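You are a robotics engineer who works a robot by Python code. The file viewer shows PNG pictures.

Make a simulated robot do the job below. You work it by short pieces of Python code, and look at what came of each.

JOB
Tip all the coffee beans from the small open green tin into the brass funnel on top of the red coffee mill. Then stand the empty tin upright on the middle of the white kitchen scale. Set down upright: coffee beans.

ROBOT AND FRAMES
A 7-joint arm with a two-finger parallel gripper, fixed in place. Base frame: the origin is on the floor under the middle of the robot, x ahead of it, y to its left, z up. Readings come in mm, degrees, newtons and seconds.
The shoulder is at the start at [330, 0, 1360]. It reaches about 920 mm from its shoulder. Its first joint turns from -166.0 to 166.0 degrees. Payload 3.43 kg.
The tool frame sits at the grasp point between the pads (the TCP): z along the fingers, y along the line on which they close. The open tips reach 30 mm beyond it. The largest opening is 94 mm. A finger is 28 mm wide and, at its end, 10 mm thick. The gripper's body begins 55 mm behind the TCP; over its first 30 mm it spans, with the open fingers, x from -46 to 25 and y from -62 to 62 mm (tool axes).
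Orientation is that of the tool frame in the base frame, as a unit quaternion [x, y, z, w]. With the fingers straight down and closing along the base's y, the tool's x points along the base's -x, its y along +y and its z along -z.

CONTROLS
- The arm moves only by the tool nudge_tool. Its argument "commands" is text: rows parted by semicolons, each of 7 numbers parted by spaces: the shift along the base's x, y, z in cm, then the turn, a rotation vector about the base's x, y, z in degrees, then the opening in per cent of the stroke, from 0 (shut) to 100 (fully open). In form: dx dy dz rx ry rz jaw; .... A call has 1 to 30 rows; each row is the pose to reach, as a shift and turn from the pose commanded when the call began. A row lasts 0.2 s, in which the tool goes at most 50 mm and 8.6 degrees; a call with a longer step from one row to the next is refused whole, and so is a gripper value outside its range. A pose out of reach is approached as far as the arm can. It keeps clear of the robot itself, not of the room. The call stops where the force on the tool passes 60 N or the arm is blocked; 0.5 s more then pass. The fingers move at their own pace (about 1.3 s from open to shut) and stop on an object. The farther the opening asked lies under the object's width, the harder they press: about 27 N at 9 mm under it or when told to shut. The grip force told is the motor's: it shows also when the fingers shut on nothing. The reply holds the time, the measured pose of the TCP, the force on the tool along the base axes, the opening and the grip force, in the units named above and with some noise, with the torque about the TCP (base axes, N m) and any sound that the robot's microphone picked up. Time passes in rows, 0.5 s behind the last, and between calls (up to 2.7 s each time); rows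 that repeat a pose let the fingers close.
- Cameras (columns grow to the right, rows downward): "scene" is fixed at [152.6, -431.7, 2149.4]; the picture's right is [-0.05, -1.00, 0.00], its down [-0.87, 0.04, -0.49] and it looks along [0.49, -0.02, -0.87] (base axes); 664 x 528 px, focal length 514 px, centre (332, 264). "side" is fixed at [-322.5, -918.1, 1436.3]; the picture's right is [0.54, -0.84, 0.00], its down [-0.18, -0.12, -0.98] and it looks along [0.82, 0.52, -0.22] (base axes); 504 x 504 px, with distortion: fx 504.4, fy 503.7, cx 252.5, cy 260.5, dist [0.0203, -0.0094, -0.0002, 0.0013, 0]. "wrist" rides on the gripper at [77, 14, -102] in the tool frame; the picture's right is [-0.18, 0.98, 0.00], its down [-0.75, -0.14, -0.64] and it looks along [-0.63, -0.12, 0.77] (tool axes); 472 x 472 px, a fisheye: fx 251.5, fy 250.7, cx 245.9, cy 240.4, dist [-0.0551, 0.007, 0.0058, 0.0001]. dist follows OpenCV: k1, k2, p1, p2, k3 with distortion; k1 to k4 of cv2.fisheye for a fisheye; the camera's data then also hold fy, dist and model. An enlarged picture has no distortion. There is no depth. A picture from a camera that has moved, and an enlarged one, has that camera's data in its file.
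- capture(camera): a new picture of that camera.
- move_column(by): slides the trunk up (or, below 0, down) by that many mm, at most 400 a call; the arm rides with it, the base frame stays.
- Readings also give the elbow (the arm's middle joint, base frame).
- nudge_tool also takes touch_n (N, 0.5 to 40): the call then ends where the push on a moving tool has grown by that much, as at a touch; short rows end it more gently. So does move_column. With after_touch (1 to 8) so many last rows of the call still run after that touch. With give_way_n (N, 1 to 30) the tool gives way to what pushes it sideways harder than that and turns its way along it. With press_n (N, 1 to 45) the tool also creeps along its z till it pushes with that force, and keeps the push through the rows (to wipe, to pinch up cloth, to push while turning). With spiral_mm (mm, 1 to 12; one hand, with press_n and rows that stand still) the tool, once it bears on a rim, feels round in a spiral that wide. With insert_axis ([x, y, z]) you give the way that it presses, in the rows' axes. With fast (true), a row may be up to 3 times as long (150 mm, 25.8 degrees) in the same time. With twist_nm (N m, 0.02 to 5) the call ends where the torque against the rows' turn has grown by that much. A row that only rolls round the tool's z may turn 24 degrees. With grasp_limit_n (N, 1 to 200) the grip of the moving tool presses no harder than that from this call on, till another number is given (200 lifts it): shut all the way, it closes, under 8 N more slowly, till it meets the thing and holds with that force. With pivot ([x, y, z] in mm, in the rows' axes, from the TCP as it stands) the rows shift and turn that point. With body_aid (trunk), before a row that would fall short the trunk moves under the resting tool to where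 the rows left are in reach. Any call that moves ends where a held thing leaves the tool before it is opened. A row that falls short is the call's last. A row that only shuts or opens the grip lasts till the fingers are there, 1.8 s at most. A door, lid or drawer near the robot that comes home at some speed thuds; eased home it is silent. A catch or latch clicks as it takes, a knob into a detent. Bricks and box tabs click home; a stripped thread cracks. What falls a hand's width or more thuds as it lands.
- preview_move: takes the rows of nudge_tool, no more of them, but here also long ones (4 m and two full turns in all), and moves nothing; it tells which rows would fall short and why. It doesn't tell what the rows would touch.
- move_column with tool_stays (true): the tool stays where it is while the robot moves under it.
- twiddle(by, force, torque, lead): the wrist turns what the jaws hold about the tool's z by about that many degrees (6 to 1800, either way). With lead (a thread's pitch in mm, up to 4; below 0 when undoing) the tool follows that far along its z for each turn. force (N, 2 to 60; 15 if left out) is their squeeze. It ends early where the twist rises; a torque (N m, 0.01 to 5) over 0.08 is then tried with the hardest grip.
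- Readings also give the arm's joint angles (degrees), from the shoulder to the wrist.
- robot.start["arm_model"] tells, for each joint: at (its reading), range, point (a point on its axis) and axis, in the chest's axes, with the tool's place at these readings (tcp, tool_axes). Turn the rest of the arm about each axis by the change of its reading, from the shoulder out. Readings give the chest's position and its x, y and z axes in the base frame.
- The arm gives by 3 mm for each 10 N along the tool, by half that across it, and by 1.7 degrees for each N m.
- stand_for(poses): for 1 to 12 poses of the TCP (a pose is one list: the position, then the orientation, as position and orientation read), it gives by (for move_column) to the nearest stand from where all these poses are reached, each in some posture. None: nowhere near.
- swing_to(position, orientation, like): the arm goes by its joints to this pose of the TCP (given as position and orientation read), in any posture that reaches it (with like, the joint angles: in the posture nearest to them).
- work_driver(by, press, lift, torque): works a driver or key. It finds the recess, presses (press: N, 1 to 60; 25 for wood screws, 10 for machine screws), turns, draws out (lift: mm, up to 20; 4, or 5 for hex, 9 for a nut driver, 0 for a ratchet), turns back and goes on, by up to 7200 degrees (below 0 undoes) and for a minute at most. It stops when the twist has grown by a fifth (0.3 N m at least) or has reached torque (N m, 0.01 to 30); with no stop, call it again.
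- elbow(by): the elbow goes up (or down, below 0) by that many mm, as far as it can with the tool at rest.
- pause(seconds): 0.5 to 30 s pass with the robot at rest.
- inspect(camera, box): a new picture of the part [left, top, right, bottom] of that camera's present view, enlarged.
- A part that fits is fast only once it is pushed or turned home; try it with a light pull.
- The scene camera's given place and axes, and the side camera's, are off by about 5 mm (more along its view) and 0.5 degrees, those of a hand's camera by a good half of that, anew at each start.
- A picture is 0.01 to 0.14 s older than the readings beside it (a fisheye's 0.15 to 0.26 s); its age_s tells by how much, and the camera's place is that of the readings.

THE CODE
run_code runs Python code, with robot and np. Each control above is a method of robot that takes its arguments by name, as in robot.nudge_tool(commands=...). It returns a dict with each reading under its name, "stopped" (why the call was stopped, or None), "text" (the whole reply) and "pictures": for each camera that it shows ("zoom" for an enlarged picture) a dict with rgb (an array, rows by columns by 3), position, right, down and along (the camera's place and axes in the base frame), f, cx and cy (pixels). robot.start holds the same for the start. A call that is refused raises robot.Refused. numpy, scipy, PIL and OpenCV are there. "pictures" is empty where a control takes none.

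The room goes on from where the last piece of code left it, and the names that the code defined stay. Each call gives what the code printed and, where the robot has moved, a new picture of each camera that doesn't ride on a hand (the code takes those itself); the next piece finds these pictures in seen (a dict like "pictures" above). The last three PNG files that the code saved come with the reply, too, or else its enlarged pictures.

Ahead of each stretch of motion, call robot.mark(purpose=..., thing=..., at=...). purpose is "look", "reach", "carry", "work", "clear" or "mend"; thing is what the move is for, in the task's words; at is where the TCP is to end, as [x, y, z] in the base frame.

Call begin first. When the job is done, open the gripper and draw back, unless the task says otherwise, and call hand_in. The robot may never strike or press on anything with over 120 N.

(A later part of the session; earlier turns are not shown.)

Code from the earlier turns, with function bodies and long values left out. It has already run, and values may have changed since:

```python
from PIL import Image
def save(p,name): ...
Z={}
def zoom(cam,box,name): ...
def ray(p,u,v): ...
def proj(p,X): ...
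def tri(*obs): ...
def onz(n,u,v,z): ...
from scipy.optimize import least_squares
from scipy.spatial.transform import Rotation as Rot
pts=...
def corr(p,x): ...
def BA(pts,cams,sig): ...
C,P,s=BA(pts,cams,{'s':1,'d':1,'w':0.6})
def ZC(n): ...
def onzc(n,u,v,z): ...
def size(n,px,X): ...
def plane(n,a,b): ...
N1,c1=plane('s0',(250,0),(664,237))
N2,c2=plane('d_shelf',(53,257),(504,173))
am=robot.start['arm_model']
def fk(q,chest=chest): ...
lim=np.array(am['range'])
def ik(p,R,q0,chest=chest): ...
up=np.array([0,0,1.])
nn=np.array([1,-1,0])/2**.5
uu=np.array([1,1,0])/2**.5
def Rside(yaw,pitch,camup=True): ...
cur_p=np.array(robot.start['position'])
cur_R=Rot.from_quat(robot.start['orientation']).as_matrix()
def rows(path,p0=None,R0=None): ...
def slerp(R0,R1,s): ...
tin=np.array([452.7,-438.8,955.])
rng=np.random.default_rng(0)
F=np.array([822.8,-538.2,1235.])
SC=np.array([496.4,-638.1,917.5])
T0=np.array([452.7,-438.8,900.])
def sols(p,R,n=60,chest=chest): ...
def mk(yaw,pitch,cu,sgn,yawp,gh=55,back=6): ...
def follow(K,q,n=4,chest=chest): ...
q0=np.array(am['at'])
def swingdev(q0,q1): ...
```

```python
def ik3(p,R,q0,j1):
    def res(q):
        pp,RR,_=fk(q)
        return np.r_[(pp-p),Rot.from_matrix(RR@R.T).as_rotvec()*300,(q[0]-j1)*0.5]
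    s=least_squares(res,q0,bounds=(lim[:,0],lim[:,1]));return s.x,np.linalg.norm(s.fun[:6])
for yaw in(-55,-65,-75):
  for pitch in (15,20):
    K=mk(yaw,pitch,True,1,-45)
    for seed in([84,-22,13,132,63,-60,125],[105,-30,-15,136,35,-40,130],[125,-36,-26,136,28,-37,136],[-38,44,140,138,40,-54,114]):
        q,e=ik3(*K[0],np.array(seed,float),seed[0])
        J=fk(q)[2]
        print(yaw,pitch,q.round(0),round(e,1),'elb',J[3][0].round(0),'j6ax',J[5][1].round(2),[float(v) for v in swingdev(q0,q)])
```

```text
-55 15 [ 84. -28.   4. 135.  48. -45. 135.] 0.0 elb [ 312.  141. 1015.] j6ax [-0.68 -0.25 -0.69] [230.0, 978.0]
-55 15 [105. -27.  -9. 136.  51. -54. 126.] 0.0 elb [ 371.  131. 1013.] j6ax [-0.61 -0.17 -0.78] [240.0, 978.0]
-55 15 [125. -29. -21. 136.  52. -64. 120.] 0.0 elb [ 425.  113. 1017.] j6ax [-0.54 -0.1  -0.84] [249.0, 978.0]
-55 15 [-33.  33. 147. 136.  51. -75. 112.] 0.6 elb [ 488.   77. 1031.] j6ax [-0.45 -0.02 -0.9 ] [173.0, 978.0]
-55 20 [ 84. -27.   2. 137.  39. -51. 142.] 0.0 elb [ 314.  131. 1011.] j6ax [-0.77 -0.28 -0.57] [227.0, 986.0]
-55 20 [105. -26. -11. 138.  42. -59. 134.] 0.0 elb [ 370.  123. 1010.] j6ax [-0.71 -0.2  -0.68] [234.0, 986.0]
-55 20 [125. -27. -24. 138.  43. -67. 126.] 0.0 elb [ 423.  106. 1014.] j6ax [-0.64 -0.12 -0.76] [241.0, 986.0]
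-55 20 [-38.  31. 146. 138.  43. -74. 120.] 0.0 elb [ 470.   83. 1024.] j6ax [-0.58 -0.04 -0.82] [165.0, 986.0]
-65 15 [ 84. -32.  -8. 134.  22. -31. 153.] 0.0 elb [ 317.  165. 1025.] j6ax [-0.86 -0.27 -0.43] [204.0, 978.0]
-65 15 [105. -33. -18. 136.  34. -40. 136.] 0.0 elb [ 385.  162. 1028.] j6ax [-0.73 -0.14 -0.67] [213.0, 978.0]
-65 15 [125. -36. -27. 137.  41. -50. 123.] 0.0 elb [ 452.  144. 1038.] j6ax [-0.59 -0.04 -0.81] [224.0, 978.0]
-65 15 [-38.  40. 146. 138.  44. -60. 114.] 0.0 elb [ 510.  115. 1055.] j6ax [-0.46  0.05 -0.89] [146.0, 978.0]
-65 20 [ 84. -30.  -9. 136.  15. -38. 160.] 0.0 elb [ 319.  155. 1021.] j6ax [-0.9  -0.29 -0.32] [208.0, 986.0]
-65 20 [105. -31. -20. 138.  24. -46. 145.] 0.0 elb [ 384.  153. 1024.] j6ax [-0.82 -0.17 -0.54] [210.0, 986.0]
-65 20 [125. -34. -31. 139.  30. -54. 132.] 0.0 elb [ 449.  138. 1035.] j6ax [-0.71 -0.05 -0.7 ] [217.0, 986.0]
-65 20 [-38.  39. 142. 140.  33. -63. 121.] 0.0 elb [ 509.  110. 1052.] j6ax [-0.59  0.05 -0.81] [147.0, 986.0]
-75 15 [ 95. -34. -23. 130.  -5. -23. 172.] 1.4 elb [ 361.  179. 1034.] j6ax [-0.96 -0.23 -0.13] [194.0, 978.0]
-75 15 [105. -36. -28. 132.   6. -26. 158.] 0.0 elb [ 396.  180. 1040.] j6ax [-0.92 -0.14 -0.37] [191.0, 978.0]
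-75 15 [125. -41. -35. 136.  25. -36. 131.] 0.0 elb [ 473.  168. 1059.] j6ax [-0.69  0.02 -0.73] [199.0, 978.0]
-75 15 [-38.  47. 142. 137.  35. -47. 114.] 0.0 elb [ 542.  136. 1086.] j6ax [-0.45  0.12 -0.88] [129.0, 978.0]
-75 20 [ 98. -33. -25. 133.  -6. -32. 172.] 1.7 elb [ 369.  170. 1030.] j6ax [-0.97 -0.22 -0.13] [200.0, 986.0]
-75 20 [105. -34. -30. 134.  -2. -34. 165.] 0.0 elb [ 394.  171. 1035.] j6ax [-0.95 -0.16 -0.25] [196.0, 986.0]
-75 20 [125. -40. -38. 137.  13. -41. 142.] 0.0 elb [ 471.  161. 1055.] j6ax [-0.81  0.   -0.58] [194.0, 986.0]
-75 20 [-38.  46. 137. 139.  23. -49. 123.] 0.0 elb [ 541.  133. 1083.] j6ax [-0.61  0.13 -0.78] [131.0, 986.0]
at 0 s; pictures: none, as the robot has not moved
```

```python
for yaw,pitch,seed in[(-70,18,[-38,44,140,138,40,-54,114]),(-72,18,[118,-36,-30,136,28,-37,136])]:
  for yp in(-45,-60):
    K=mk(yaw,pitch,True,1,yp)
    q,e=ik3(*K[0],np.array(seed,float),seed[0])
    Q,E=follow(K,q,5);print(yaw,pitch,yp,E,swingdev(q0,q))
    for qq in Q:
        J=fk(qq)[2];print(qq.round(0),J[3][0].round(0),J[5][0].round(0),J[5][1].round(2))
  print('swing')
  for s in np.linspace(0,1,9):
    p,R,J=fk(q0+(q-q0)*s);print(p.round(0),round(p@nn),'wr',J[5][0].round(0),round(J[5][0]@nn),'el',J[3][0].round(0))
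```

```text
-70 18 -45 0.010258416023070748 (np.float64(137.0), np.float64(983.0))
[-38.  43. 142. 139.  33. -55. 118.] [ 527.  124. 1069.] [ 355. -170. 1046.] [-0.54  0.09 -0.84]
[-27.  35. 126. 124.  26. -48. 123.] [ 517.   62. 1044.] [ 384. -250. 1018.] [-0.6   0.06 -0.8 ]
[-17.  36. 104. 141.   6. -68. 139.] [ 542.   26. 1054.] [ 384. -250. 1168.] [-0.77 -0.06 -0.63]
[ 23.  66.  45.  89. -19. -64. 119.] [ 642. -159. 1232.] [ 625. -452. 1393.] [-0.78 -0.4  -0.48]
[ 21.  54.  37.  90. -24. -51. 106.] [ 619. -137. 1168.] [ 661. -416. 1348.] [-0.87 -0.45 -0.21]
[ 23.  45.  28.  89. -30. -38.  94.] [ 586. -129. 1122.] [ 683. -394. 1301.] [-0.89 -0.45  0.07]
[ 28.  39.  17.  87. -38. -26.  77.] [ 556. -135. 1095.] [ 698. -379. 1271.] [-0.84 -0.42  0.34]
[ 23.  45.  28.  89. -30. -38.  94.] [ 586. -129. 1122.] [ 683. -394. 1301.] [-0.89 -0.45  0.07]
[ 23.  66.  45.  89. -19. -64. 119.] [ 642. -159. 1232.] [ 625. -452. 1393.] [-0.78 -0.4  -0.48]
[ 23.  46.  76. 101.   4. -55. 128.] [ 566. -142. 1109.] [ 428. -449. 1136.] [-0.67  0.01 -0.74]
[ 23.  39.  79.  91.  15. -43. 123.] [ 532. -129. 1074.] [ 428. -449. 1036.] [-0.6   0.06 -0.8 ]
-70 18 -60 0.010002338417571154 (np.float64(137.0), np.float64(983.0))
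[-38.  43. 142. 139.  33. -55. 118.] [ 527.  124. 1069.] [ 355. -170. 1046.] [-0.54  0.09 -0.84]
[-27.  35. 126. 124.  26. -48. 123.] [ 517.   62. 1044.] [ 384. -250. 1018.] [-0.6   0.06 -0.8 ]
[-17.  36. 104. 141.   6. -68. 139.] [ 542.   26. 1054.] [ 384. -250. 1168.] [-0.77 -0.06 -0.63]
[ 14.  66.  50.  90. -41. -54. 132.] [ 662. -112. 1233.] [ 654. -404. 1393.] [-0.92 -0.27 -0.28]
[ 13.  56.  44.  86. -52. -44. 126.] [ 638. -101. 1176.] [ 698. -378. 1348.] [-0.96 -0.26  0.12]
[ 16.  48.  37.  82. -66. -35. 120.] [ 608. -102. 1134.] [ 725. -362. 1301.] [-0.85 -0.18  0.5 ]
[ 20.  43.  29.  78. -80. -27. 108.] [ 582. -113. 1110.] [ 744. -352. 1271.] [-0.64 -0.03  0.77]
[ 16.  48.  37.  82. -66. -35. 120.] [ 608. -102. 1134.] [ 725. -362. 1301.] [-0.85 -0.18  0.5 ]
[ 14.  67.  51.  90. -41. -54. 132.] [ 662. -112. 1234.] [ 654. -404. 1393.] [-0.92 -0.27 -0.28]
[ 24.  44.  74. 101.   4. -54. 131.] [ 558. -140. 1100.] [ 428. -449. 1136.] [-0.7  -0.01 -0.72]
[ 24.  37.  77.  91.  15. -42. 126.] [ 525. -126. 1068.] [ 428. -449. 1036.] [-0.63  0.04 -0.77]
swing
[ 338. -229. 1510.] 401 wr [ 338. -229. 1714.] 401 el [ 619. -101. 1571.]
[ 338. -276. 1451.] 434 wr [ 426. -294. 1635.] 509 el [ 660.  -79. 1512.]
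[ 350. -326. 1401.] 478 wr [ 507. -322. 1532.] 586 el [ 689.  -47. 1447.]
[ 379. -373. 1350.] 531 wr [ 564. -317. 1417.] 623 el [ 702.   -7. 1377.]
[ 419. -407. 1289.] 584 wr [ 586. -289. 1301.] 618 el [ 697.   34. 1307.]
[ 457. -421. 1213.] 621 wr [ 568. -250. 1196.] 579 el [ 674.   72. 1238.]
[ 477. -413. 1129.] 629 wr [ 517. -212. 1115.] 516 el [ 636.  102. 1174.]
[ 465. -387. 1047.] 603 wr [ 441. -185. 1064.] 442 el [ 585.  120. 1117.]
[ 421. -353.  983.] 547 wr [ 355. -170. 1046.] 371 el [ 527.  124. 1069.]
-72 18 -45 189.41291185531753 (np.float64(199.0), np.float64(983.0))
[118. -37. -32. 137.  19. -39. 141.] [ 440.  165. 1044.] [ 364. -166. 1046.] [-0.8  -0.05 -0.6 ]
[129. -25. -46. 122.  12. -36. 148.] [ 435.   88. 1013.] [ 391. -248. 1018.] [-0.86 -0.11 -0.5 ]
[135. -17. -63. 139.  -5. -59. 167.] [ 420.   43. 1000.] [ 391. -248. 1168.] [-0.95 -0.24 -0.21]
[ 164.  -66. -108.  114.  -30.  -41.  108.] [ 669.   60. 1219.] [ 655. -262. 1308.] [-0.73 -0.28 -0.63]
[ 164.  -66. -106.  110.  -30.  -32.   80.] [ 669.   59. 1218.] [ 673. -266. 1290.] [-0.73 -0.29 -0.62]
[ 164.  -66. -104.  108.  -19.  -25.   42.] [ 669.   59. 1217.] [ 686. -272. 1266.] [-0.6  -0.3  -0.74]
[ 164.  -66. -102.  110.    4.  -24.  -12.] [ 668.   59. 1216.] [ 700. -276. 1251.] [-0.25 -0.32 -0.91]
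[ 164.  -66. -104.  108.  -19.  -25.   42.] [ 669.   59. 1217.] [ 686. -272. 1266.] [-0.6  -0.3  -0.74]
[ 164.  -66. -108.  114.  -30.  -41.  108.] [ 669.   60. 1219.] [ 655. -262. 1308.] [-0.73 -0.28 -0.63]
[164.  -5. -92. 114.   1. -36. 172.] [375. -26. 990.] [ 402. -350. 1083.] [-0.94 -0.32 -0.12]
[164.  -4. -92. 102.   3. -26. 172.] [367. -29. 990.] [ 403. -364. 1014.] [-0.94 -0.31 -0.13]
-72 18 -60 152.1912681224641 (np.float64(199.0), np.float64(983.0))
[118. -37. -32. 137.  19. -39. 141.] [ 440.  165. 1044.] [ 364. -166. 1046.] [-0.8  -0.05 -0.6 ]
[129. -25. -46. 122.  12. -36. 148.] [ 435.   88. 1013.] [ 391. -248. 1018.] [-0.86 -0.11 -0.5 ]
[135. -17. -63. 139.  -5. -59. 167.] [ 420.   43. 1000.] [ 391. -248. 1168.] [-0.95 -0.24 -0.21]
[ 164.  -66. -108.  110.  -48.  -34.  126.] [ 669.   60. 1219.] [ 665. -257. 1318.] [-0.9  -0.22 -0.37]
[ 164.  -66. -105.  103.  -59.  -23.  109.] [ 669.   59. 1217.] [ 691. -261. 1299.] [-0.96 -0.21 -0.16]
[ 164.  -66. -100.   98.  -69.  -11.   92.] [ 668.   58. 1215.] [ 708. -264. 1275.] [-0.98 -0.21  0.03]
[ 164.  -66. -103.  103.   -9.   -8.   -2.] [ 668.   59. 1216.] [ 721. -272. 1245.] [-0.46 -0.32 -0.83]
[ 164.  -66. -100.   98.  -69.  -11.   91.] [ 668.   58. 1215.] [ 708. -264. 1275.] [-0.98 -0.21  0.03]
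[ 164.  -66. -108.  110.  -48.  -34.  126.] [ 669.   60. 1219.] [ 665. -257. 1318.] [-0.9  -0.22 -0.37]
[164.  -5. -92. 114.   1. -36. 172.] [375. -26. 990.] [ 402. -350. 1083.] [-0.94 -0.32 -0.12]
[164.  -4. -92. 102.   3. -26. 172.] [367. -29. 990.] [ 403. -364. 1014.] [-0.94 -0.31 -0.13]
swing
[ 338. -229. 1510.] 401 wr [ 338. -229. 1714.] 401 el [ 619. -101. 1571.]
[ 271. -219. 1530.] 346 wr [ 396. -240. 1691.] 450 el [ 638. -184. 1458.]
[ 256. -205. 1584.] 326 wr [ 441. -281. 1631.] 510 el [ 603. -253. 1333.]
[ 298. -231. 1625.] 374 wr [ 453. -333. 1539.] 556 el [ 527. -280. 1211.]
[ 357. -311. 1605.] 472 wr [ 431. -371. 1424.] 567 el [ 437. -251. 1105.]
[ 390. -412. 1501.] 567 wr [ 388. -372. 1299.] 538 el [ 366. -168. 1028.]
[ 388. -472. 1326.] 608 wr [ 348. -329. 1184.] 479 el [338. -51. 990.]
[ 383. -448. 1132.] 588 wr [ 335. -252. 1096.] 415 el [365.  71. 995.]
[ 424. -352.  983.] 549 wr [ 364. -166. 1046.] 375 el [ 440.  165. 1044.]
at 0 s; pictures: none, as the robot has not moved
```

```python
def box(x,y,z,st=4):
    g=[np.linspace(a,b,max(2,int(abs(b-a)/st)+1)) for a,b in(x,y,z)]
    G=np.stack(np.meshgrid(*g,indexing='ij'),-1).reshape(-1,3)
    m=np.zeros(len(G),bool)
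    for i,(a,b) in enumerate((x,y,z)): m|=np.isclose(G[:,i],a)|np.isclose(G[:,i],b)
    return G[m]
def hand(w):
    return {'fing':np.vstack([box((-14,14),(s*w/2,s*(w/2+10)),(-3,30)) for s in(1,-1)]+[box((-15,15),(s*w/2,s*(w/2+16)),(-55,-3)) for s in(1,-1)]),
     'body':np.vstack([box((-46,25),(-62,62),(-85,-55)),box((-52,45),(-62,62),(-205,-85),8)]),
     'cam':box((60,112),(-5,33),(-135,-85))}
def dcyl(X,c,r,z0,z1):
    a=np.linalg.norm(X[:,:2]-c[:2],axis=1)-r;b=np.maximum(z0-X[:,2],X[:,2]-z1)
    return (np.hypot(np.maximum(a,0),np.maximum(b,0))+np.minimum(np.maximum(a,b),0)).min()
H94=np.vstack(list(hand(94).values()))
yaw,pitch=-70,16
Rg=Rside(yaw,pitch);h=np.array([np.cos(np.radians(yaw)),np.sin(np.radians(yaw)),0])
for bk,z in[(85,1030),(100,1010),(95,1015),(110,1000)]:
    pre=T0-h*bk;pre[2]=z
    q,e=ik3(pre,Rg,np.array([-38,44,140,138,40,-54,114.]),-38)
    cl=[]
    for s in np.linspace(.6,1,21):
        p,R,_=fk(q0+(q-q0)*s);cl.append(dcyl(H94@R.T+p,T0,36,900,995))
    print(bk,z,q.round(0),round(e,1),swingdev(q0,q),np.min(cl))
```

```text
85 1030 [-38.  42. 137. 144.  27. -58. 124.] 0.0 (np.float64(121.0), np.float64(1030.0)) 39.38932338516569
100 1010 [-38.  45. 142. 143.  34. -57. 119.] 0.0 (np.float64(127.0), np.float64(1010.0)) 37.47074577139851
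95 1015 [-38.  44. 140. 143.  32. -57. 120.] 0.0 (np.float64(125.0), np.float64(1015.0)) 36.7499616481811
110 1000 [-38.  46. 145. 143.  37. -58. 115.] 0.0 (np.float64(130.0), np.float64(1000.0)) 38.41842557919579
at 0 s; pictures: none, as the robot has not moved
```

```python
pre=T0-h*95;pre[2]=1020
q,e=ik3(pre,Rg,np.array([-38,44,140,138,40,-54,114.]),-34)
print(q)
robot.mark(purpose='reach',thing='small open green tin',at=[float(v) for v in T0+up*53-h*5])
r=robot.swing_to(position=[float(v) for v in pre],orientation=[float(v) for v in Rot.from_matrix(Rg).as_quat()],like=[float(v) for v in q])
print(r['text'])
cur_p,cur_R=pre.copy(),Rg.copy()
def wcap(name):
    w=robot.capture(camera='wrist')['pictures']['wrist']; Image.fromarray(w['rgb']).resize((944,944),Image.LANCZOS).save(name+'.png'); Z[name]=w;return w
wcap('w1')
```

```text
[-34.    45.65 138.72 144.25  32.28 -60.26 117.84]
time_s: 5.8
position: [420.2, -349.9, 1019.6]
orientation: [0.653, -0.457, 0.495, 0.346]
wrist_force: [-0.5, 0.7, 0.3]
wrist_torque: [-0.01, -0.02, -0.02]
gripper_width: 94.0
grasp_force: 0.2
joint angles: [-31.3, 46.8, 138.5, 144.1, 33.8, -61.8, 115.3]
elbow: [555.5, 107.1, 1084.1]
trunk travel left (down, up): [-555.0, 55.0]
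chest position: [329.5, -0.5, 1359.4]
chest axes: [[1.0, 0.0, -0.0001], [0.0, 1.0, 0.0], [0.0001, 0.0, 1.0]]
at 6 s; pictures: scene, side, w1.png
```

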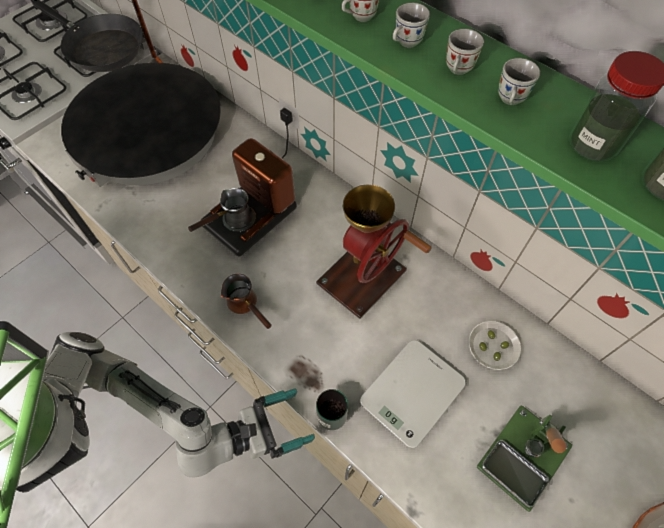

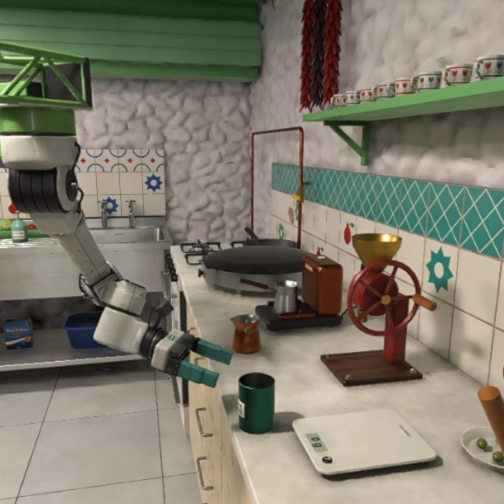

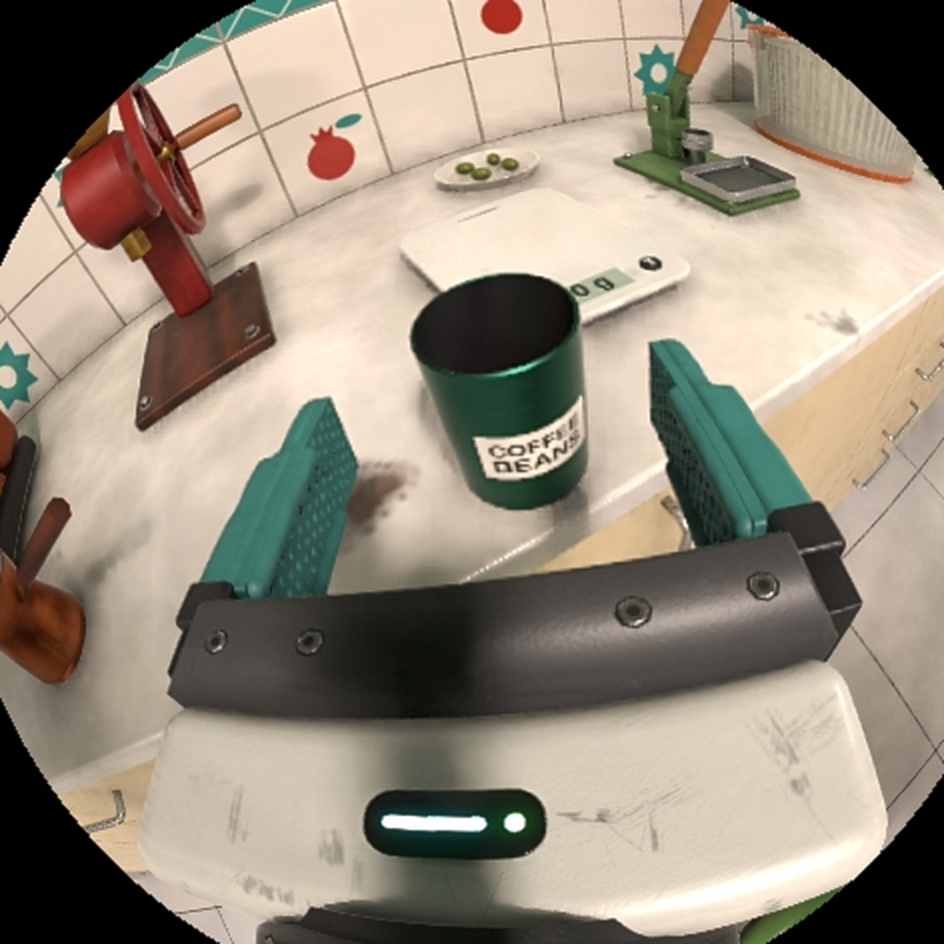

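```python
zoom('wrist',[185,125,315,260],'v_tin')
zoom('side',[90,270,290,440],'d_hand')
zoom('scene',[215,370,355,480],'s_hand')
```

```text
v_tin (472, 472, 3) {'position': array([ 381.1, -282.6, 1121.9]), 'right': array([-0.94, -0.29, -0.18]), 'down': array([-0.15,  0.82, -0.55]), 'along': array([ 0.31, -0.49, -0.82]), 'f': 785.2, 'cx': 220.5, 'cy': 408.4, 'age_s': 0.25}
d_hand (504, 504, 3) {'position': array([-322.5, -918.1, 1436.3]), 'right': array([ 0.54, -0.84,  0.  ]), 'down': array([-0.18, -0.12, -0.98]), 'along': array([ 0.82,  0.52, -0.22]), 'f': 1272.0, 'cx': 409.3, 'cy': 13.7, 'age_s': 0.049}
s_hand (528, 664, 3) {'position': array([ 152.6, -431.7, 2149.4]), 'right': array([-0.05, -1.  ,  0.  ]), 'down': array([-0.87,  0.04, -0.49]), 'along': array([ 0.49, -0.02, -0.87]), 'f': 2437.3, 'cx': 554.9, 'cy': -499.6, 'age_s': 0.062}
at 6 s; pictures: v_tin.png, d_hand.png, s_hand.png
```

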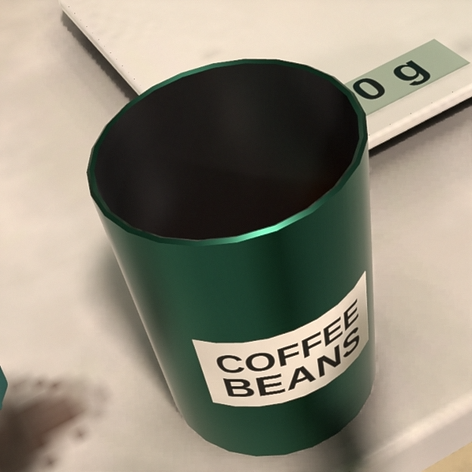

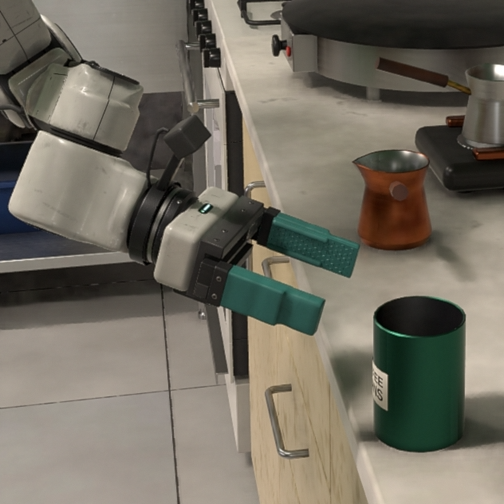

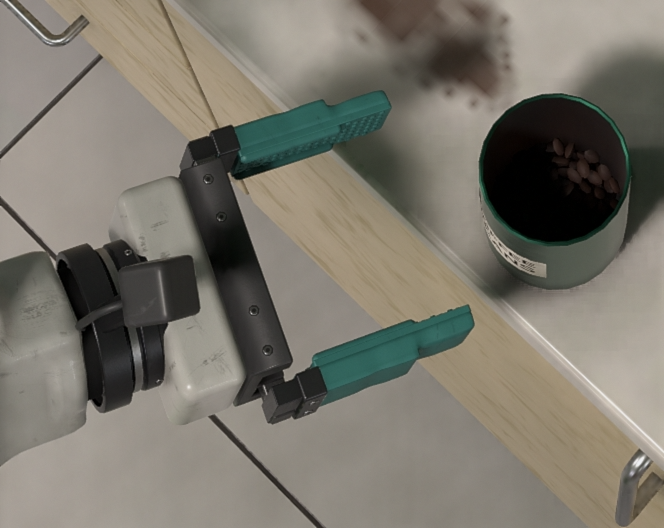

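```python
zoom('wrist',[55,120,155,220],'v_mill')
zoom('wrist',[270,95,350,175],'v_scale')
p=zoom('scene',[325,168,413,256],'s_fun1')
Image.fromarray((255*(p['rgb']/255.)**0.5).astype('uint8')).save('s_fun1.png')
```

```text
v_mill (472, 472, 3) {'position': array([ 381.1, -282.6, 1121.9]), 'right': array([-0.94, -0.29, -0.18]), 'down': array([-0.15,  0.82, -0.55]), 'along': array([ 0.31, -0.49, -0.82]), 'f': 619.4, 'cx': 708.6, 'cy': 486.7, 'age_s': 0.25}
v_scale (472, 472, 3) {'position': array([ 381.1, -282.6, 1121.9]), 'right': array([-0.94, -0.29, -0.18]), 'down': array([-0.15,  0.82, -0.55]), 'along': array([ 0.31, -0.49, -0.82]), 'f': 1020.6, 'cx': -81.2, 'cy': 746.5, 'age_s': 0.25}
s_fun1 (528, 664, 3) {'position': array([ 152.6, -431.7, 2149.4]), 'right': array([-0.05, -1.  ,  0.  ]), 'down': array([-0.87,  0.04, -0.49]), 'along': array([ 0.49, -0.02, -0.87]), 'f': 3083.3, 'cx': 110.0, 'cy': 576.0, 'age_s': 0.062}
at 6 s; pictures: v_mill.png, v_scale.png, s_fun1.png
```

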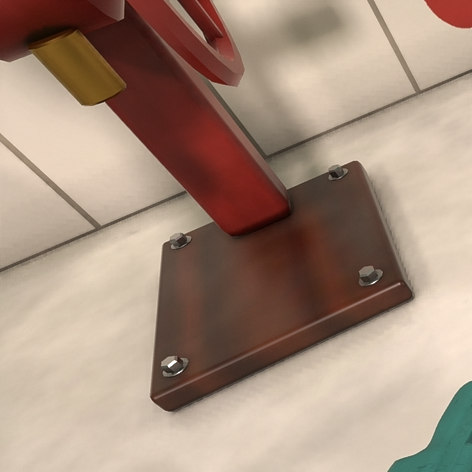

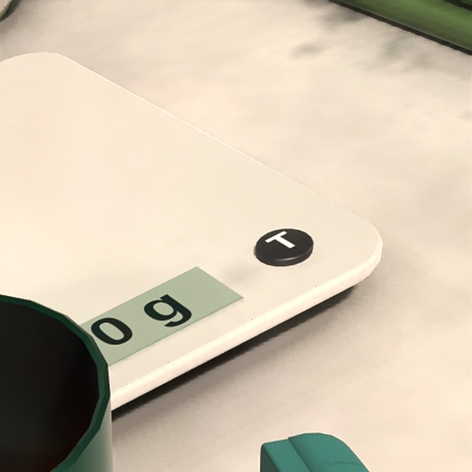

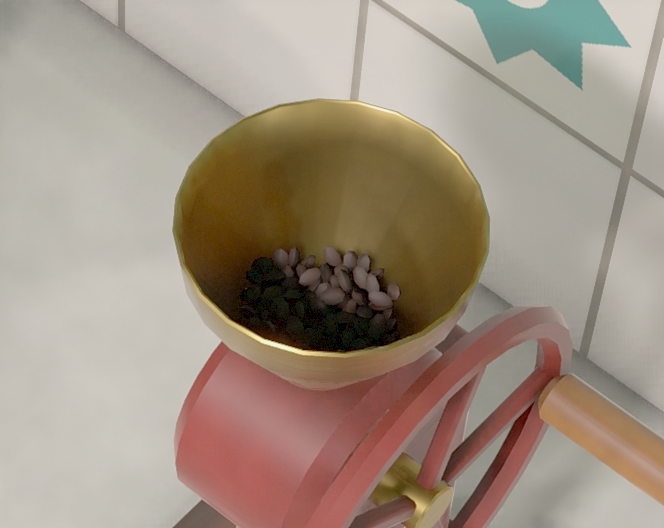

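```python
pts['T'].append(('v_scale',284,244));pts['fT'].append(('v_scale',197,266));pts['nT'].append(('v_scale',244,297))
pts['b1'].append(('v_mill',368,272));pts['b2'].append(('v_mill',172,363));pts['b3'].append(('v_mill',336,170))
C,P,s=BA(pts,'sdwv',{'s':1,'d':1,'w':0.6,'v':0.6});print(C,P,s.cost)
rim=[(87,172),(93,199),(112,221),(163,241),(230,244),(297,221),(345,183),(367,135),(357,95),(310,66),(245,59),(180,74),(130,101),(93,146)]
def circ(n,px,z):
    X=np.array([onzc(n,u,v,z) for u,v in px])[:,:2]
    s=least_squares(lambda c:np.linalg.norm(X-c[:2],axis=1)-c[2],np.r_[X.mean(0),30]);return s.x,np.abs(s.fun).max()
for z in(992,995,998):print(z,circ('v_tin',rim,z))
print(circ('v_tin',[(190,425),(220,447),(270,456),(315,447),(350,422),(371,392)],900))
fr=[(173,230),(186,175),(233,123),(323,99),(400,112),(461,156),(490,225),(473,285),(420,336),(338,355),(250,334),(193,286)]
print('fun',circ('s_fun',fr,P['fun'][2]))
print('beans',[ (z,round(np.linalg.norm((onzc('s_tin',338,190,z)-P['tin'])[:2]),1)) for z in(905,915,925,935)])
tips=np.array([[x,y,30] for x in(14,-14) for y in(-47,47)])@Rg.T+np.array(r['position'])
print(proj(ZC('s_hand'),tips),proj(ZC('d_hand'),tips))
```

```text
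{'s': array([ 1.33,  2.15,  0.74,  0.24, -0.25,  0.11]), 'd': array([ 1.48, -0.71,  2.37, -0.27, -0.13,  0.07]), 'w': array([-1.66,  0.01, -0.64,  0.18,  0.24, -0.07]), 'v': array([ 0.64, -0.53, -0.48,  0.01, -0.15, -0.06])} {'T': array([ 395.67, -615.58,  919.14]), 'ft': array([ 464.29, -563.42,  917.16]), 'nt': array([ 446.71, -547.05,  917.37]), 'fT': array([ 421.89, -605.93,  917.61]), 'nT': array([ 404.88, -589.43,  917.63]), 'b1': array([ 719.69, -522.41,  918.6 ]), 'b2': array([ 807.15, -433.74,  919.16]), 'b3': array([ 837.27, -638.85,  917.91]), 'tin': array([ 451.22, -438.13,  994.21]), 'fun': array([ 822.09, -537.38, 1233.24])} 10.27704535365643
992 (array([ 454.17, -441.61,   37.02]), np.float64(0.5810610033822314))
995 (array([ 452.49, -437.93,   36.17]), np.float64(0.5675915816855976))
998 (array([ 450.81, -434.26,   35.31]), np.float64(0.5541221598991157))
(array([ 451.55, -436.34,   35.64]), np.float64(0.290975368906345))
fun (array([ 822.81, -537.62,   57.92]), np.float64(0.5436445802853882))
beans [(905, np.float64(38.0)), (915, np.float64(35.3)), (925, np.float64(32.6)), (935, np.float64(29.9))]
[[394.3  107.34]
 [468.71 299.27]
 [382.58 129.46]
 [455.08 318.47]] [[359.12 247.91]
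 [326.97 296.95]
 [350.14 277.72]
 [317.39 329.16]]
at 6 s; pictures: none, as the robot has not moved
```

```python
T0=np.array([451.8,-437.6,900.]);F=np.array([822.3,-537.5,1233.5])
g=T0+up*50-h*2
def ease(s): return s*s*(3-2*s)
def bez(Pn,s):
    Pn=[np.array(p,float) for p in Pn]
    while len(Pn)>1:Pn=[a+(b-a)*s for a,b in zip(Pn,Pn[1:])]
    return Pn[0]
path=[(bez([cur_p,g-Rg[:,2]*65,g],ease(s)),Rg,100) for s in np.linspace(0,1,9)[1:]]
print(min(dcyl(H94@R.T+p,T0,36,900,995) for p,R,_ in path))
path+=[(g,Rg,0)]
pv=robot.preview_move(commands=rows(path))['text'];print(pv)
def go(path,**k):
    global cur_p,cur_R
    r=robot.nudge_tool(commands=rows(path),**k);print(r['text'])
    if r['stopped'] is None: cur_p,cur_R=path[-1][0].copy(),path[-1][1].copy()
    else: cur_p,cur_R=np.array(r['position']),Rot.from_quat(r['orientation']).as_matrix()
    return r
if 'would fall short' not in pv:
    r=go(path,grasp_limit_n=20);wcap('w2');zoom('side',[160,320,310,450],'d_g')
```

```text
10.989460595132925
every row is in reach
time_s: 9.6
position: [451.6, -435.1, 950.1]
orientation: [0.654, -0.459, 0.492, 0.345]
wrist_force: [-0.5, 0.1, 1.4]
wrist_torque: [-0.02, 0.0, -0.01]
gripper_width: 72.9
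grasp_force: 16.6
joint angles: [-21.3, 38.4, 125.8, 123.2, 31.9, -50.6, 113.9]
elbow: [537.6, 49.0, 1057.2]
joints allow a turn about the tool's z of: [130.0, -330.0]
trunk travel left (down, up): [-555.0, 55.0]
chest position: [329.5, -0.5, 1358.8]
chest axes: [[1.0, 0.0, -0.0001], [0.0, 1.0, 0.0], [0.0001, 0.0, 1.0]]
d_g (504, 504, 3) {'position': array([-322.5, -918.1, 1436.3]), 'right': array([ 0.54, -0.84,  0.  ]), 'down': array([-0.18, -0.12, -0.98]), 'along': array([ 0.82,  0.52, -0.22]), 'f': 1695.7, 'cx': 310.8, 'cy': -166.5, 'age_s': 0.09}
at 10 s; pictures: scene, side, w2.png, d_g.png
```

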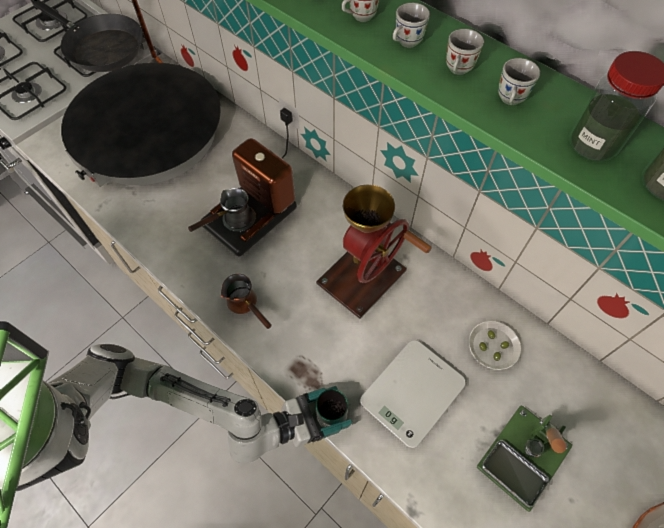

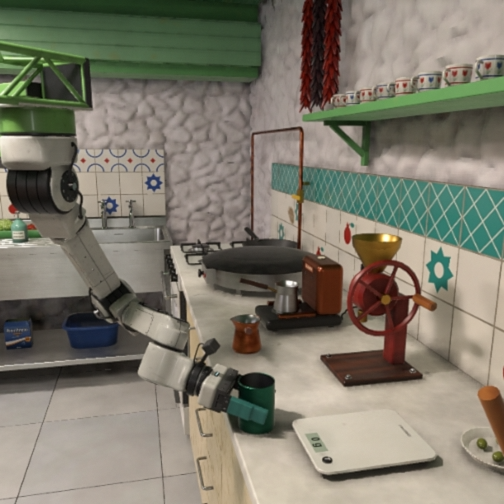

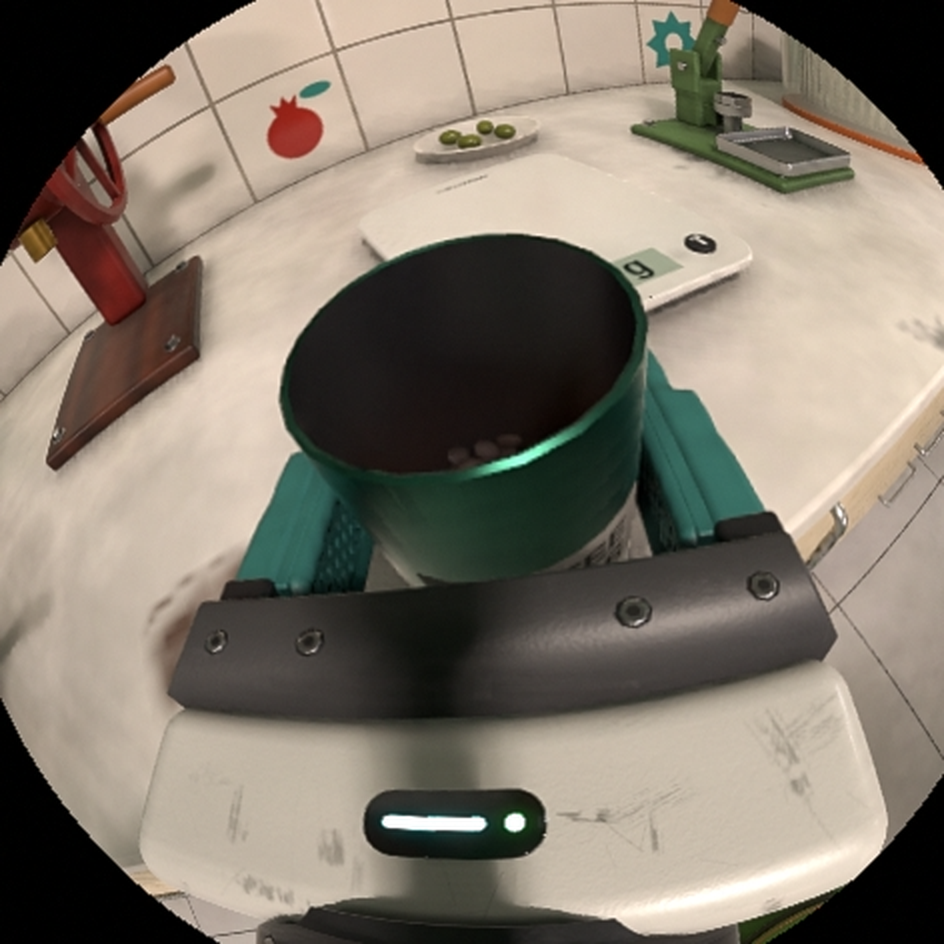

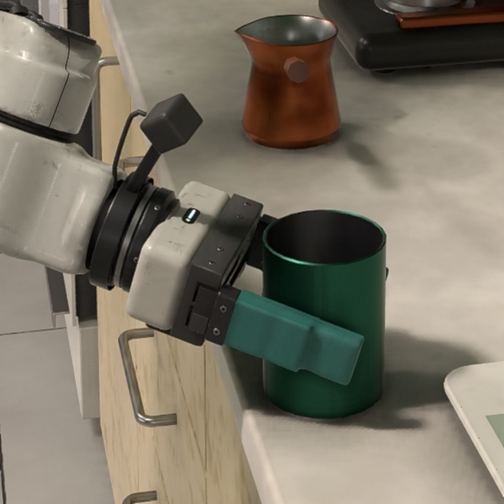

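```python
def tric(*obs):
    A=np.zeros((3,3));b=np.zeros(3)
    for n,u,v in obs:
        o,d=ray(ZC(n),u,v);M=np.eye(3)-np.outer(d,d);A+=M;b+=M@o
    return np.linalg.solve(A,b)
hub=tric(('s_mill',371,274),('d_mill',270,234));he=tric(('s_mill',521,264),('d_mill',419,257))
print('hub',hub,(hub-F)@uu,(hub-F)@nn,size('d_mill',120,hub),'handle',he)
off=g-T0
HH=hand(73)
an=np.radians(np.arange(0,360,6))
TIN=np.array([[36.3*np.cos(a),36.3*np.sin(a),z] for a in an for z in np.linspace(0,95,20)]+[[r_*np.cos(a),r_*np.sin(a),0] for a in an for r_ in(12,24)])
HH['tin']=(TIN-off)@Rg
yawp=-45
Ry=Rot.from_euler('z',yawp-yaw,degrees=True).as_matrix();hp=Ry@h;d=np.cross(up,hp)
def pose(th,a,hg):
    Rt=Rot.from_rotvec(np.cross(up,d)*np.radians(th)).as_matrix()
    L=F-d*a+up*hg
    return L+Rt@(Ry@off-(up*95+d*36)),Rt@Ry@Rg
def dwheel(X):
    Y=X-hub;ax=Y@uu;rr=np.linalg.norm(Y-ax[:,None]*uu,axis=1)
    return np.hypot(np.maximum(rr-92,0),np.maximum(np.maximum(ax-110,-ax-5),0)).min()
def clr(p,R): return {k:round(float(min(dcyl(v@R.T+p,F,60,1140,1234),dwheel(v@R.T+p))),1) for k,v in HH.items()}
for th in(40,50,60,70,80,90,100,110,120,130,140):
    for a in (24,):
        for hg in range(8,100,2):
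            c=clr(*pose(th,a,hg))
            if min(c.values())>=10:print(th,a,hg,c);break
```

```text
hub [ 777.54 -581.72 1100.62] -62.91760705209785 -0.3844343535666861 87.25347100715486 handle [ 781.3  -685.08 1100.21]
40 24 68 {'fing': 10.1, 'body': 16.0, 'cam': 115.7, 'tin': 15.5}
50 24 62 {'fing': 11.2, 'body': 17.8, 'cam': 108.8, 'tin': 23.8}
60 24 52 {'fing': 10.5, 'body': 15.1, 'cam': 96.7, 'tin': 26.4}
70 24 42 {'fing': 10.4, 'body': 10.2, 'cam': 83.3, 'tin': 26.5}
80 24 40 {'fing': 16.2, 'body': 11.3, 'cam': 76.7, 'tin': 32.5}
90 24 38 {'fing': 21.0, 'body': 11.5, 'cam': 69.0, 'tin': 37.2}
100 24 36 {'fing': 22.4, 'body': 10.8, 'cam': 56.2, 'tin': 35.2}
110 24 34 {'fing': 24.2, 'body': 11.1, 'cam': 41.8, 'tin': 33.2}
120 24 30 {'fing': 24.2, 'body': 10.6, 'cam': 27.1, 'tin': 29.3}
130 24 26 {'fing': 24.4, 'body': 11.0, 'cam': 16.3, 'tin': 25.3}
140 24 20 {'fing': 22.5, 'body': 10.5, 'cam': 10.8, 'tin': 19.3}
at 10 s; pictures: none, as the robot has not moved
```

```python
for beta in(12,20):
    yawp=-50
    Ry=Rot.from_euler('z',yawp-yaw,degrees=True).as_matrix();hp=Ry@h;d=Rot.from_euler('z',90-beta,degrees=True).apply(hp)
    print('beta',beta,d)
    for th in(50,60,70,80,90,100,110,120,130,140):
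        for hg in range(8,100,2):
            c=clr(*pose(th,22,hg))
            if min(c.values())>=10:print(th,hg,c);break
```

```text
beta 12 [0.88 0.47 0.  ]
50 64 {'fing': 11.0, 'body': 35.9, 'cam': 121.7, 'tin': 23.9}
60 50 {'fing': 10.0, 'body': 29.3, 'cam': 106.9, 'tin': 23.7}
70 42 {'fing': 11.5, 'body': 25.1, 'cam': 96.4, 'tin': 25.7}
80 34 {'fing': 11.1, 'body': 18.7, 'cam': 84.4, 'tin': 26.2}
90 26 {'fing': 10.3, 'body': 12.4, 'cam': 70.0, 'tin': 25.2}
100 22 {'fing': 11.7, 'body': 10.7, 'cam': 54.9, 'tin': 21.2}
110 20 {'fing': 15.4, 'body': 11.2, 'cam': 41.8, 'tin': 19.2}
120 16 {'fing': 17.2, 'body': 10.6, 'cam': 29.1, 'tin': 15.3}
130 12 {'fing': 18.2, 'body': 10.5, 'cam': 20.4, 'tin': 11.3}
140 12 {'fing': 21.5, 'body': 12.1, 'cam': 16.9, 'tin': 11.3}
beta 20 [0.94 0.34 0.  ]
50 66 {'fing': 11.2, 'body': 49.1, 'cam': 130.8, 'tin': 25.5}
60 54 {'fing': 11.3, 'body': 43.9, 'cam': 118.8, 'tin': 27.0}
70 44 {'fing': 11.0, 'body': 37.5, 'cam': 107.0, 'tin': 27.6}
80 36 {'fing': 10.7, 'body': 30.9, 'cam': 95.3, 'tin': 28.1}
90 30 {'fing': 11.7, 'body': 26.5, 'cam': 81.5, 'tin': 29.2}
100 20 {'fing': 10.2, 'body': 19.2, 'cam': 59.9, 'tin': 19.2}
110 14 {'fing': 11.4, 'body': 16.0, 'cam': 43.3, 'tin': 13.2}
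120 12 {'fing': 15.1, 'body': 15.8, 'cam': 32.3, 'tin': 11.2}
130 12 {'fing': 20.6, 'body': 16.8, 'cam': 25.1, 'tin': 11.3}
140 12 {'fing': 25.9, 'body': 17.7, 'cam': 20.4, 'tin': 11.3}
at 10 s; pictures: none, as the robot has not moved
```

```python
from scipy.interpolate import PchipInterpolator as PI
beta,yawp=15,-50
Ry=Rot.from_euler('z',yawp-yaw,degrees=True).as_matrix();hp=Ry@h;d=Rot.from_euler('z',90-beta,degrees=True).apply(hp)
HG=PI([50,60,70,80,90,100,110,120,130,140],[73,60,48,38,30,23,19,16,15,15]);AA=PI([50,60,80,110,125,140],[32,29,25,24,20,16])
def pp(th): return pose(th,float(AA(th)),float(HG(th)))
def carry(p0,th1,N,c1,c2):
    p1,R1=pp(th1);out=[]
    for s in np.linspace(0,1,N+1)[1:]:
        e=ease(s);p=bez([p0,p0+c1,p1+c2,p1],e)
        yw=(yawp-yaw)*ease(np.clip((s-.12)/.7,0,1));th=th1*ease(np.clip((s-.42)/.58,0,1))
        Rz=Rot.from_euler('z',yw,degrees=True).as_matrix()
        out.append((p,Rot.from_rotvec(np.cross(up,d)*np.radians(th)).as_matrix()@Rz@Rg,0))
    return out
def steps(path):
    L=[(cur_p,cur_R,0)]+path
    return max(np.linalg.norm(a[0]-b[0]) for a,b in zip(L,L[1:])),max(np.degrees(Rot.from_matrix(a[1]@b[1].T).magnitude()) for a,b in zip(L,L[1:]))
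cp=carry(g,60,24,up*170,-nn*170-uu*90+up*20)
print(pp(60)[0],steps(cp))
q=np.array(r['joint angles'])
for p,R,_ in cp:
    q,e=ik(p,R,q);print(p.round(0),min(clr(p,R).values()),q.round(0),round(e,1))
print(robot.preview_move(commands=rows(cp+[(*pp(t),0) for t in(75,90,105,120,130,140)]))['text'])
```

```text
[ 743.33 -572.19 1302.63] (np.float64(33.715189087022424), np.float64(6.507989177846825))
[ 451. -436.  953.] 245.4 [-21.  39. 126. 124.  32. -51. 114.] 0.0
[ 451. -436.  960.] 242.2 [-21.  39. 125. 125.  31. -52. 115.] 0.0
[ 452. -436.  972.] 237.2 [-21.  39. 124. 126.  29. -53. 116.] 0.0
[ 453. -437.  988.] 230.3 [-20.  40. 122. 128.  26. -55. 118.] 0.0
[ 455. -439. 1008.] 221.9 [-19.  40. 119. 130.  24. -57. 120.] 0.0
[ 459. -441. 1031.] 212.2 [-17.  40. 116. 133.  21. -60. 123.] 0.0
[ 465. -445. 1057.] 201.6 [-15.  40. 111. 135.  17. -63. 125.] 0.0
[ 472. -450. 1084.] 190.5 [-12.  40. 105. 136.  14. -67. 128.] 0.0
[ 483. -456. 1113.] 179.3 [ -8.  40.  97. 137.  10. -71. 131.] 0.0
[ 495. -464. 1142.] 168.6 [ -3.  41.  90. 138.   7. -76. 132.] 0.0
[ 511. -473. 1171.] 157.8 [  1.  43.  82. 137.   3. -79. 133.] 0.0
[ 528. -483. 1198.] 145.9 [  5.  45.  75. 135.  -1. -82. 132.] 0.0
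[ 548. -493. 1222.] 134.4 [  8.  48.  68. 132.  -5. -83. 130.] 0.0
[ 570. -504. 1244.] 123.5 [ 11.  50.  62. 129. -10. -82. 128.] 0.0
[ 593. -515. 1263.] 112.9 [ 13.  51.  57. 124. -14. -81. 125.] 0.0
[ 616. -525. 1278.] 96.1 [ 14.  53.  52. 120. -18. -80. 123.] 0.0
[ 640. -535. 1289.] 77.3 [ 15.  54.  48. 114. -22. -77. 121.] 0.0
[ 663. -544. 1297.] 60.9 [ 16.  54.  45. 109. -26. -75. 120.] 0.0
[ 684. -552. 1301.] 47.5 [ 17.  55.  42. 104. -30. -72. 119.] 0.0
[ 704. -559. 1304.] 37.4 [ 18.  55.  39.  99. -34. -69. 119.] 0.0
[ 720. -565. 1304.] 30.0 [ 19.  55.  37.  95. -37. -66. 119.] 0.0
[ 733. -569. 1304.] 24.9 [ 19.  55.  35.  91. -40. -64. 119.] 0.0
[ 741. -571. 1303.] 21.9 [ 20.  56.  35.  89. -41. -63. 119.] 0.0
[ 743. -572. 1303.] 21.0 [ 20.  56.  34.  88. -42. -62. 120.] 0.0
every row is in reach
at 10 s; pictures: scene, side
```

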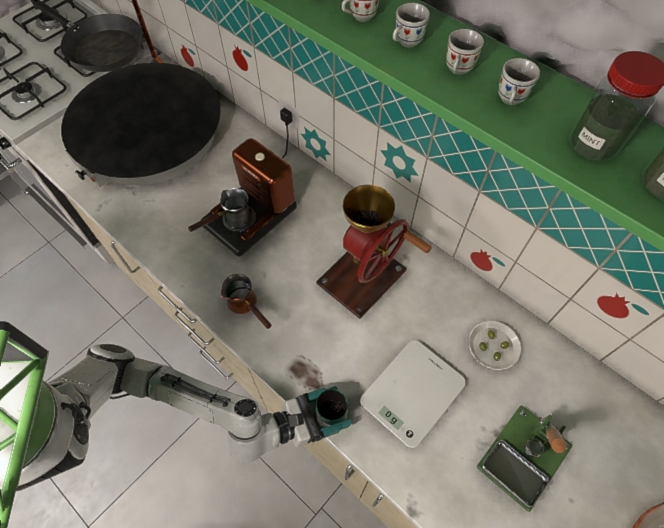

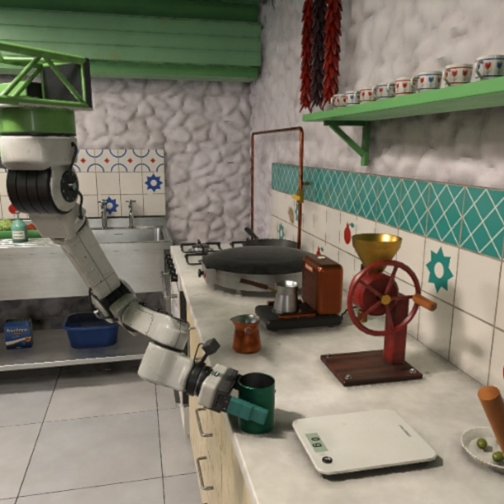

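```python
robot.mark(purpose='carry',thing='small open green tin of coffee beans, to the brass funnel',at=[float(v) for v in cp[-1][0]])
r=go(cp);wcap('w3');zoom('side',[280,150,430,300],'d_p');zoom('scene',[290,150,450,290],'s_p')
L=F-d*float(AA(60))+up*float(HG(60));print(proj(ZC('d_p'),L),proj(ZC('s_p'),L))
```

```text
time_s: 14.9
position: [743.7, -573.0, 1302.2]
orientation: [0.82, -0.064, 0.218, 0.526]
wrist_force: [-0.7, 0.4, -1.5]
wrist_torque: [0.03, 0.01, -0.02]
gripper_width: 72.8
grasp_force: 15.0
joint angles: [21.3, 54.4, 31.7, 88.6, -40.8, -63.5, 121.1]
elbow: [620.2, -133.1, 1170.5]
joints allow a turn about the tool's z of: [150.0, -360.0]
trunk travel left (down, up): [-555.0, 55.0]
chest position: [329.6, -0.6, 1359.1]
chest axes: [[1.0, 0.0, -0.0002], [0.0, 1.0, 0.0001], [0.0002, -0.0001, 1.0]]
d_p (504, 504, 3) {'position': array([-322.5, -918.1, 1436.3]), 'right': array([ 0.54, -0.84,  0.  ]), 'down': array([-0.18, -0.12, -0.98]), 'along': array([ 0.82,  0.52, -0.22]), 'f': 1693.8, 'cx': -91.0, 'cy': 371.0, 'age_s': 0.057}
s_p (528, 664, 3) {'position': array([ 152.6, -431.7, 2149.4]), 'right': array([-0.05, -1.  ,  0.  ]), 'down': array([-0.87,  0.04, -0.49]), 'along': array([ 0.49, -0.02, -0.87]), 'f': 1938.1, 'cx': 188.7, 'cy': 429.9, 'age_s': 0.07}
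[336.68 212.66] [360.3  181.52]
at 16 s; pictures: scene, side, w3.png, d_p.png, s_p.png
```

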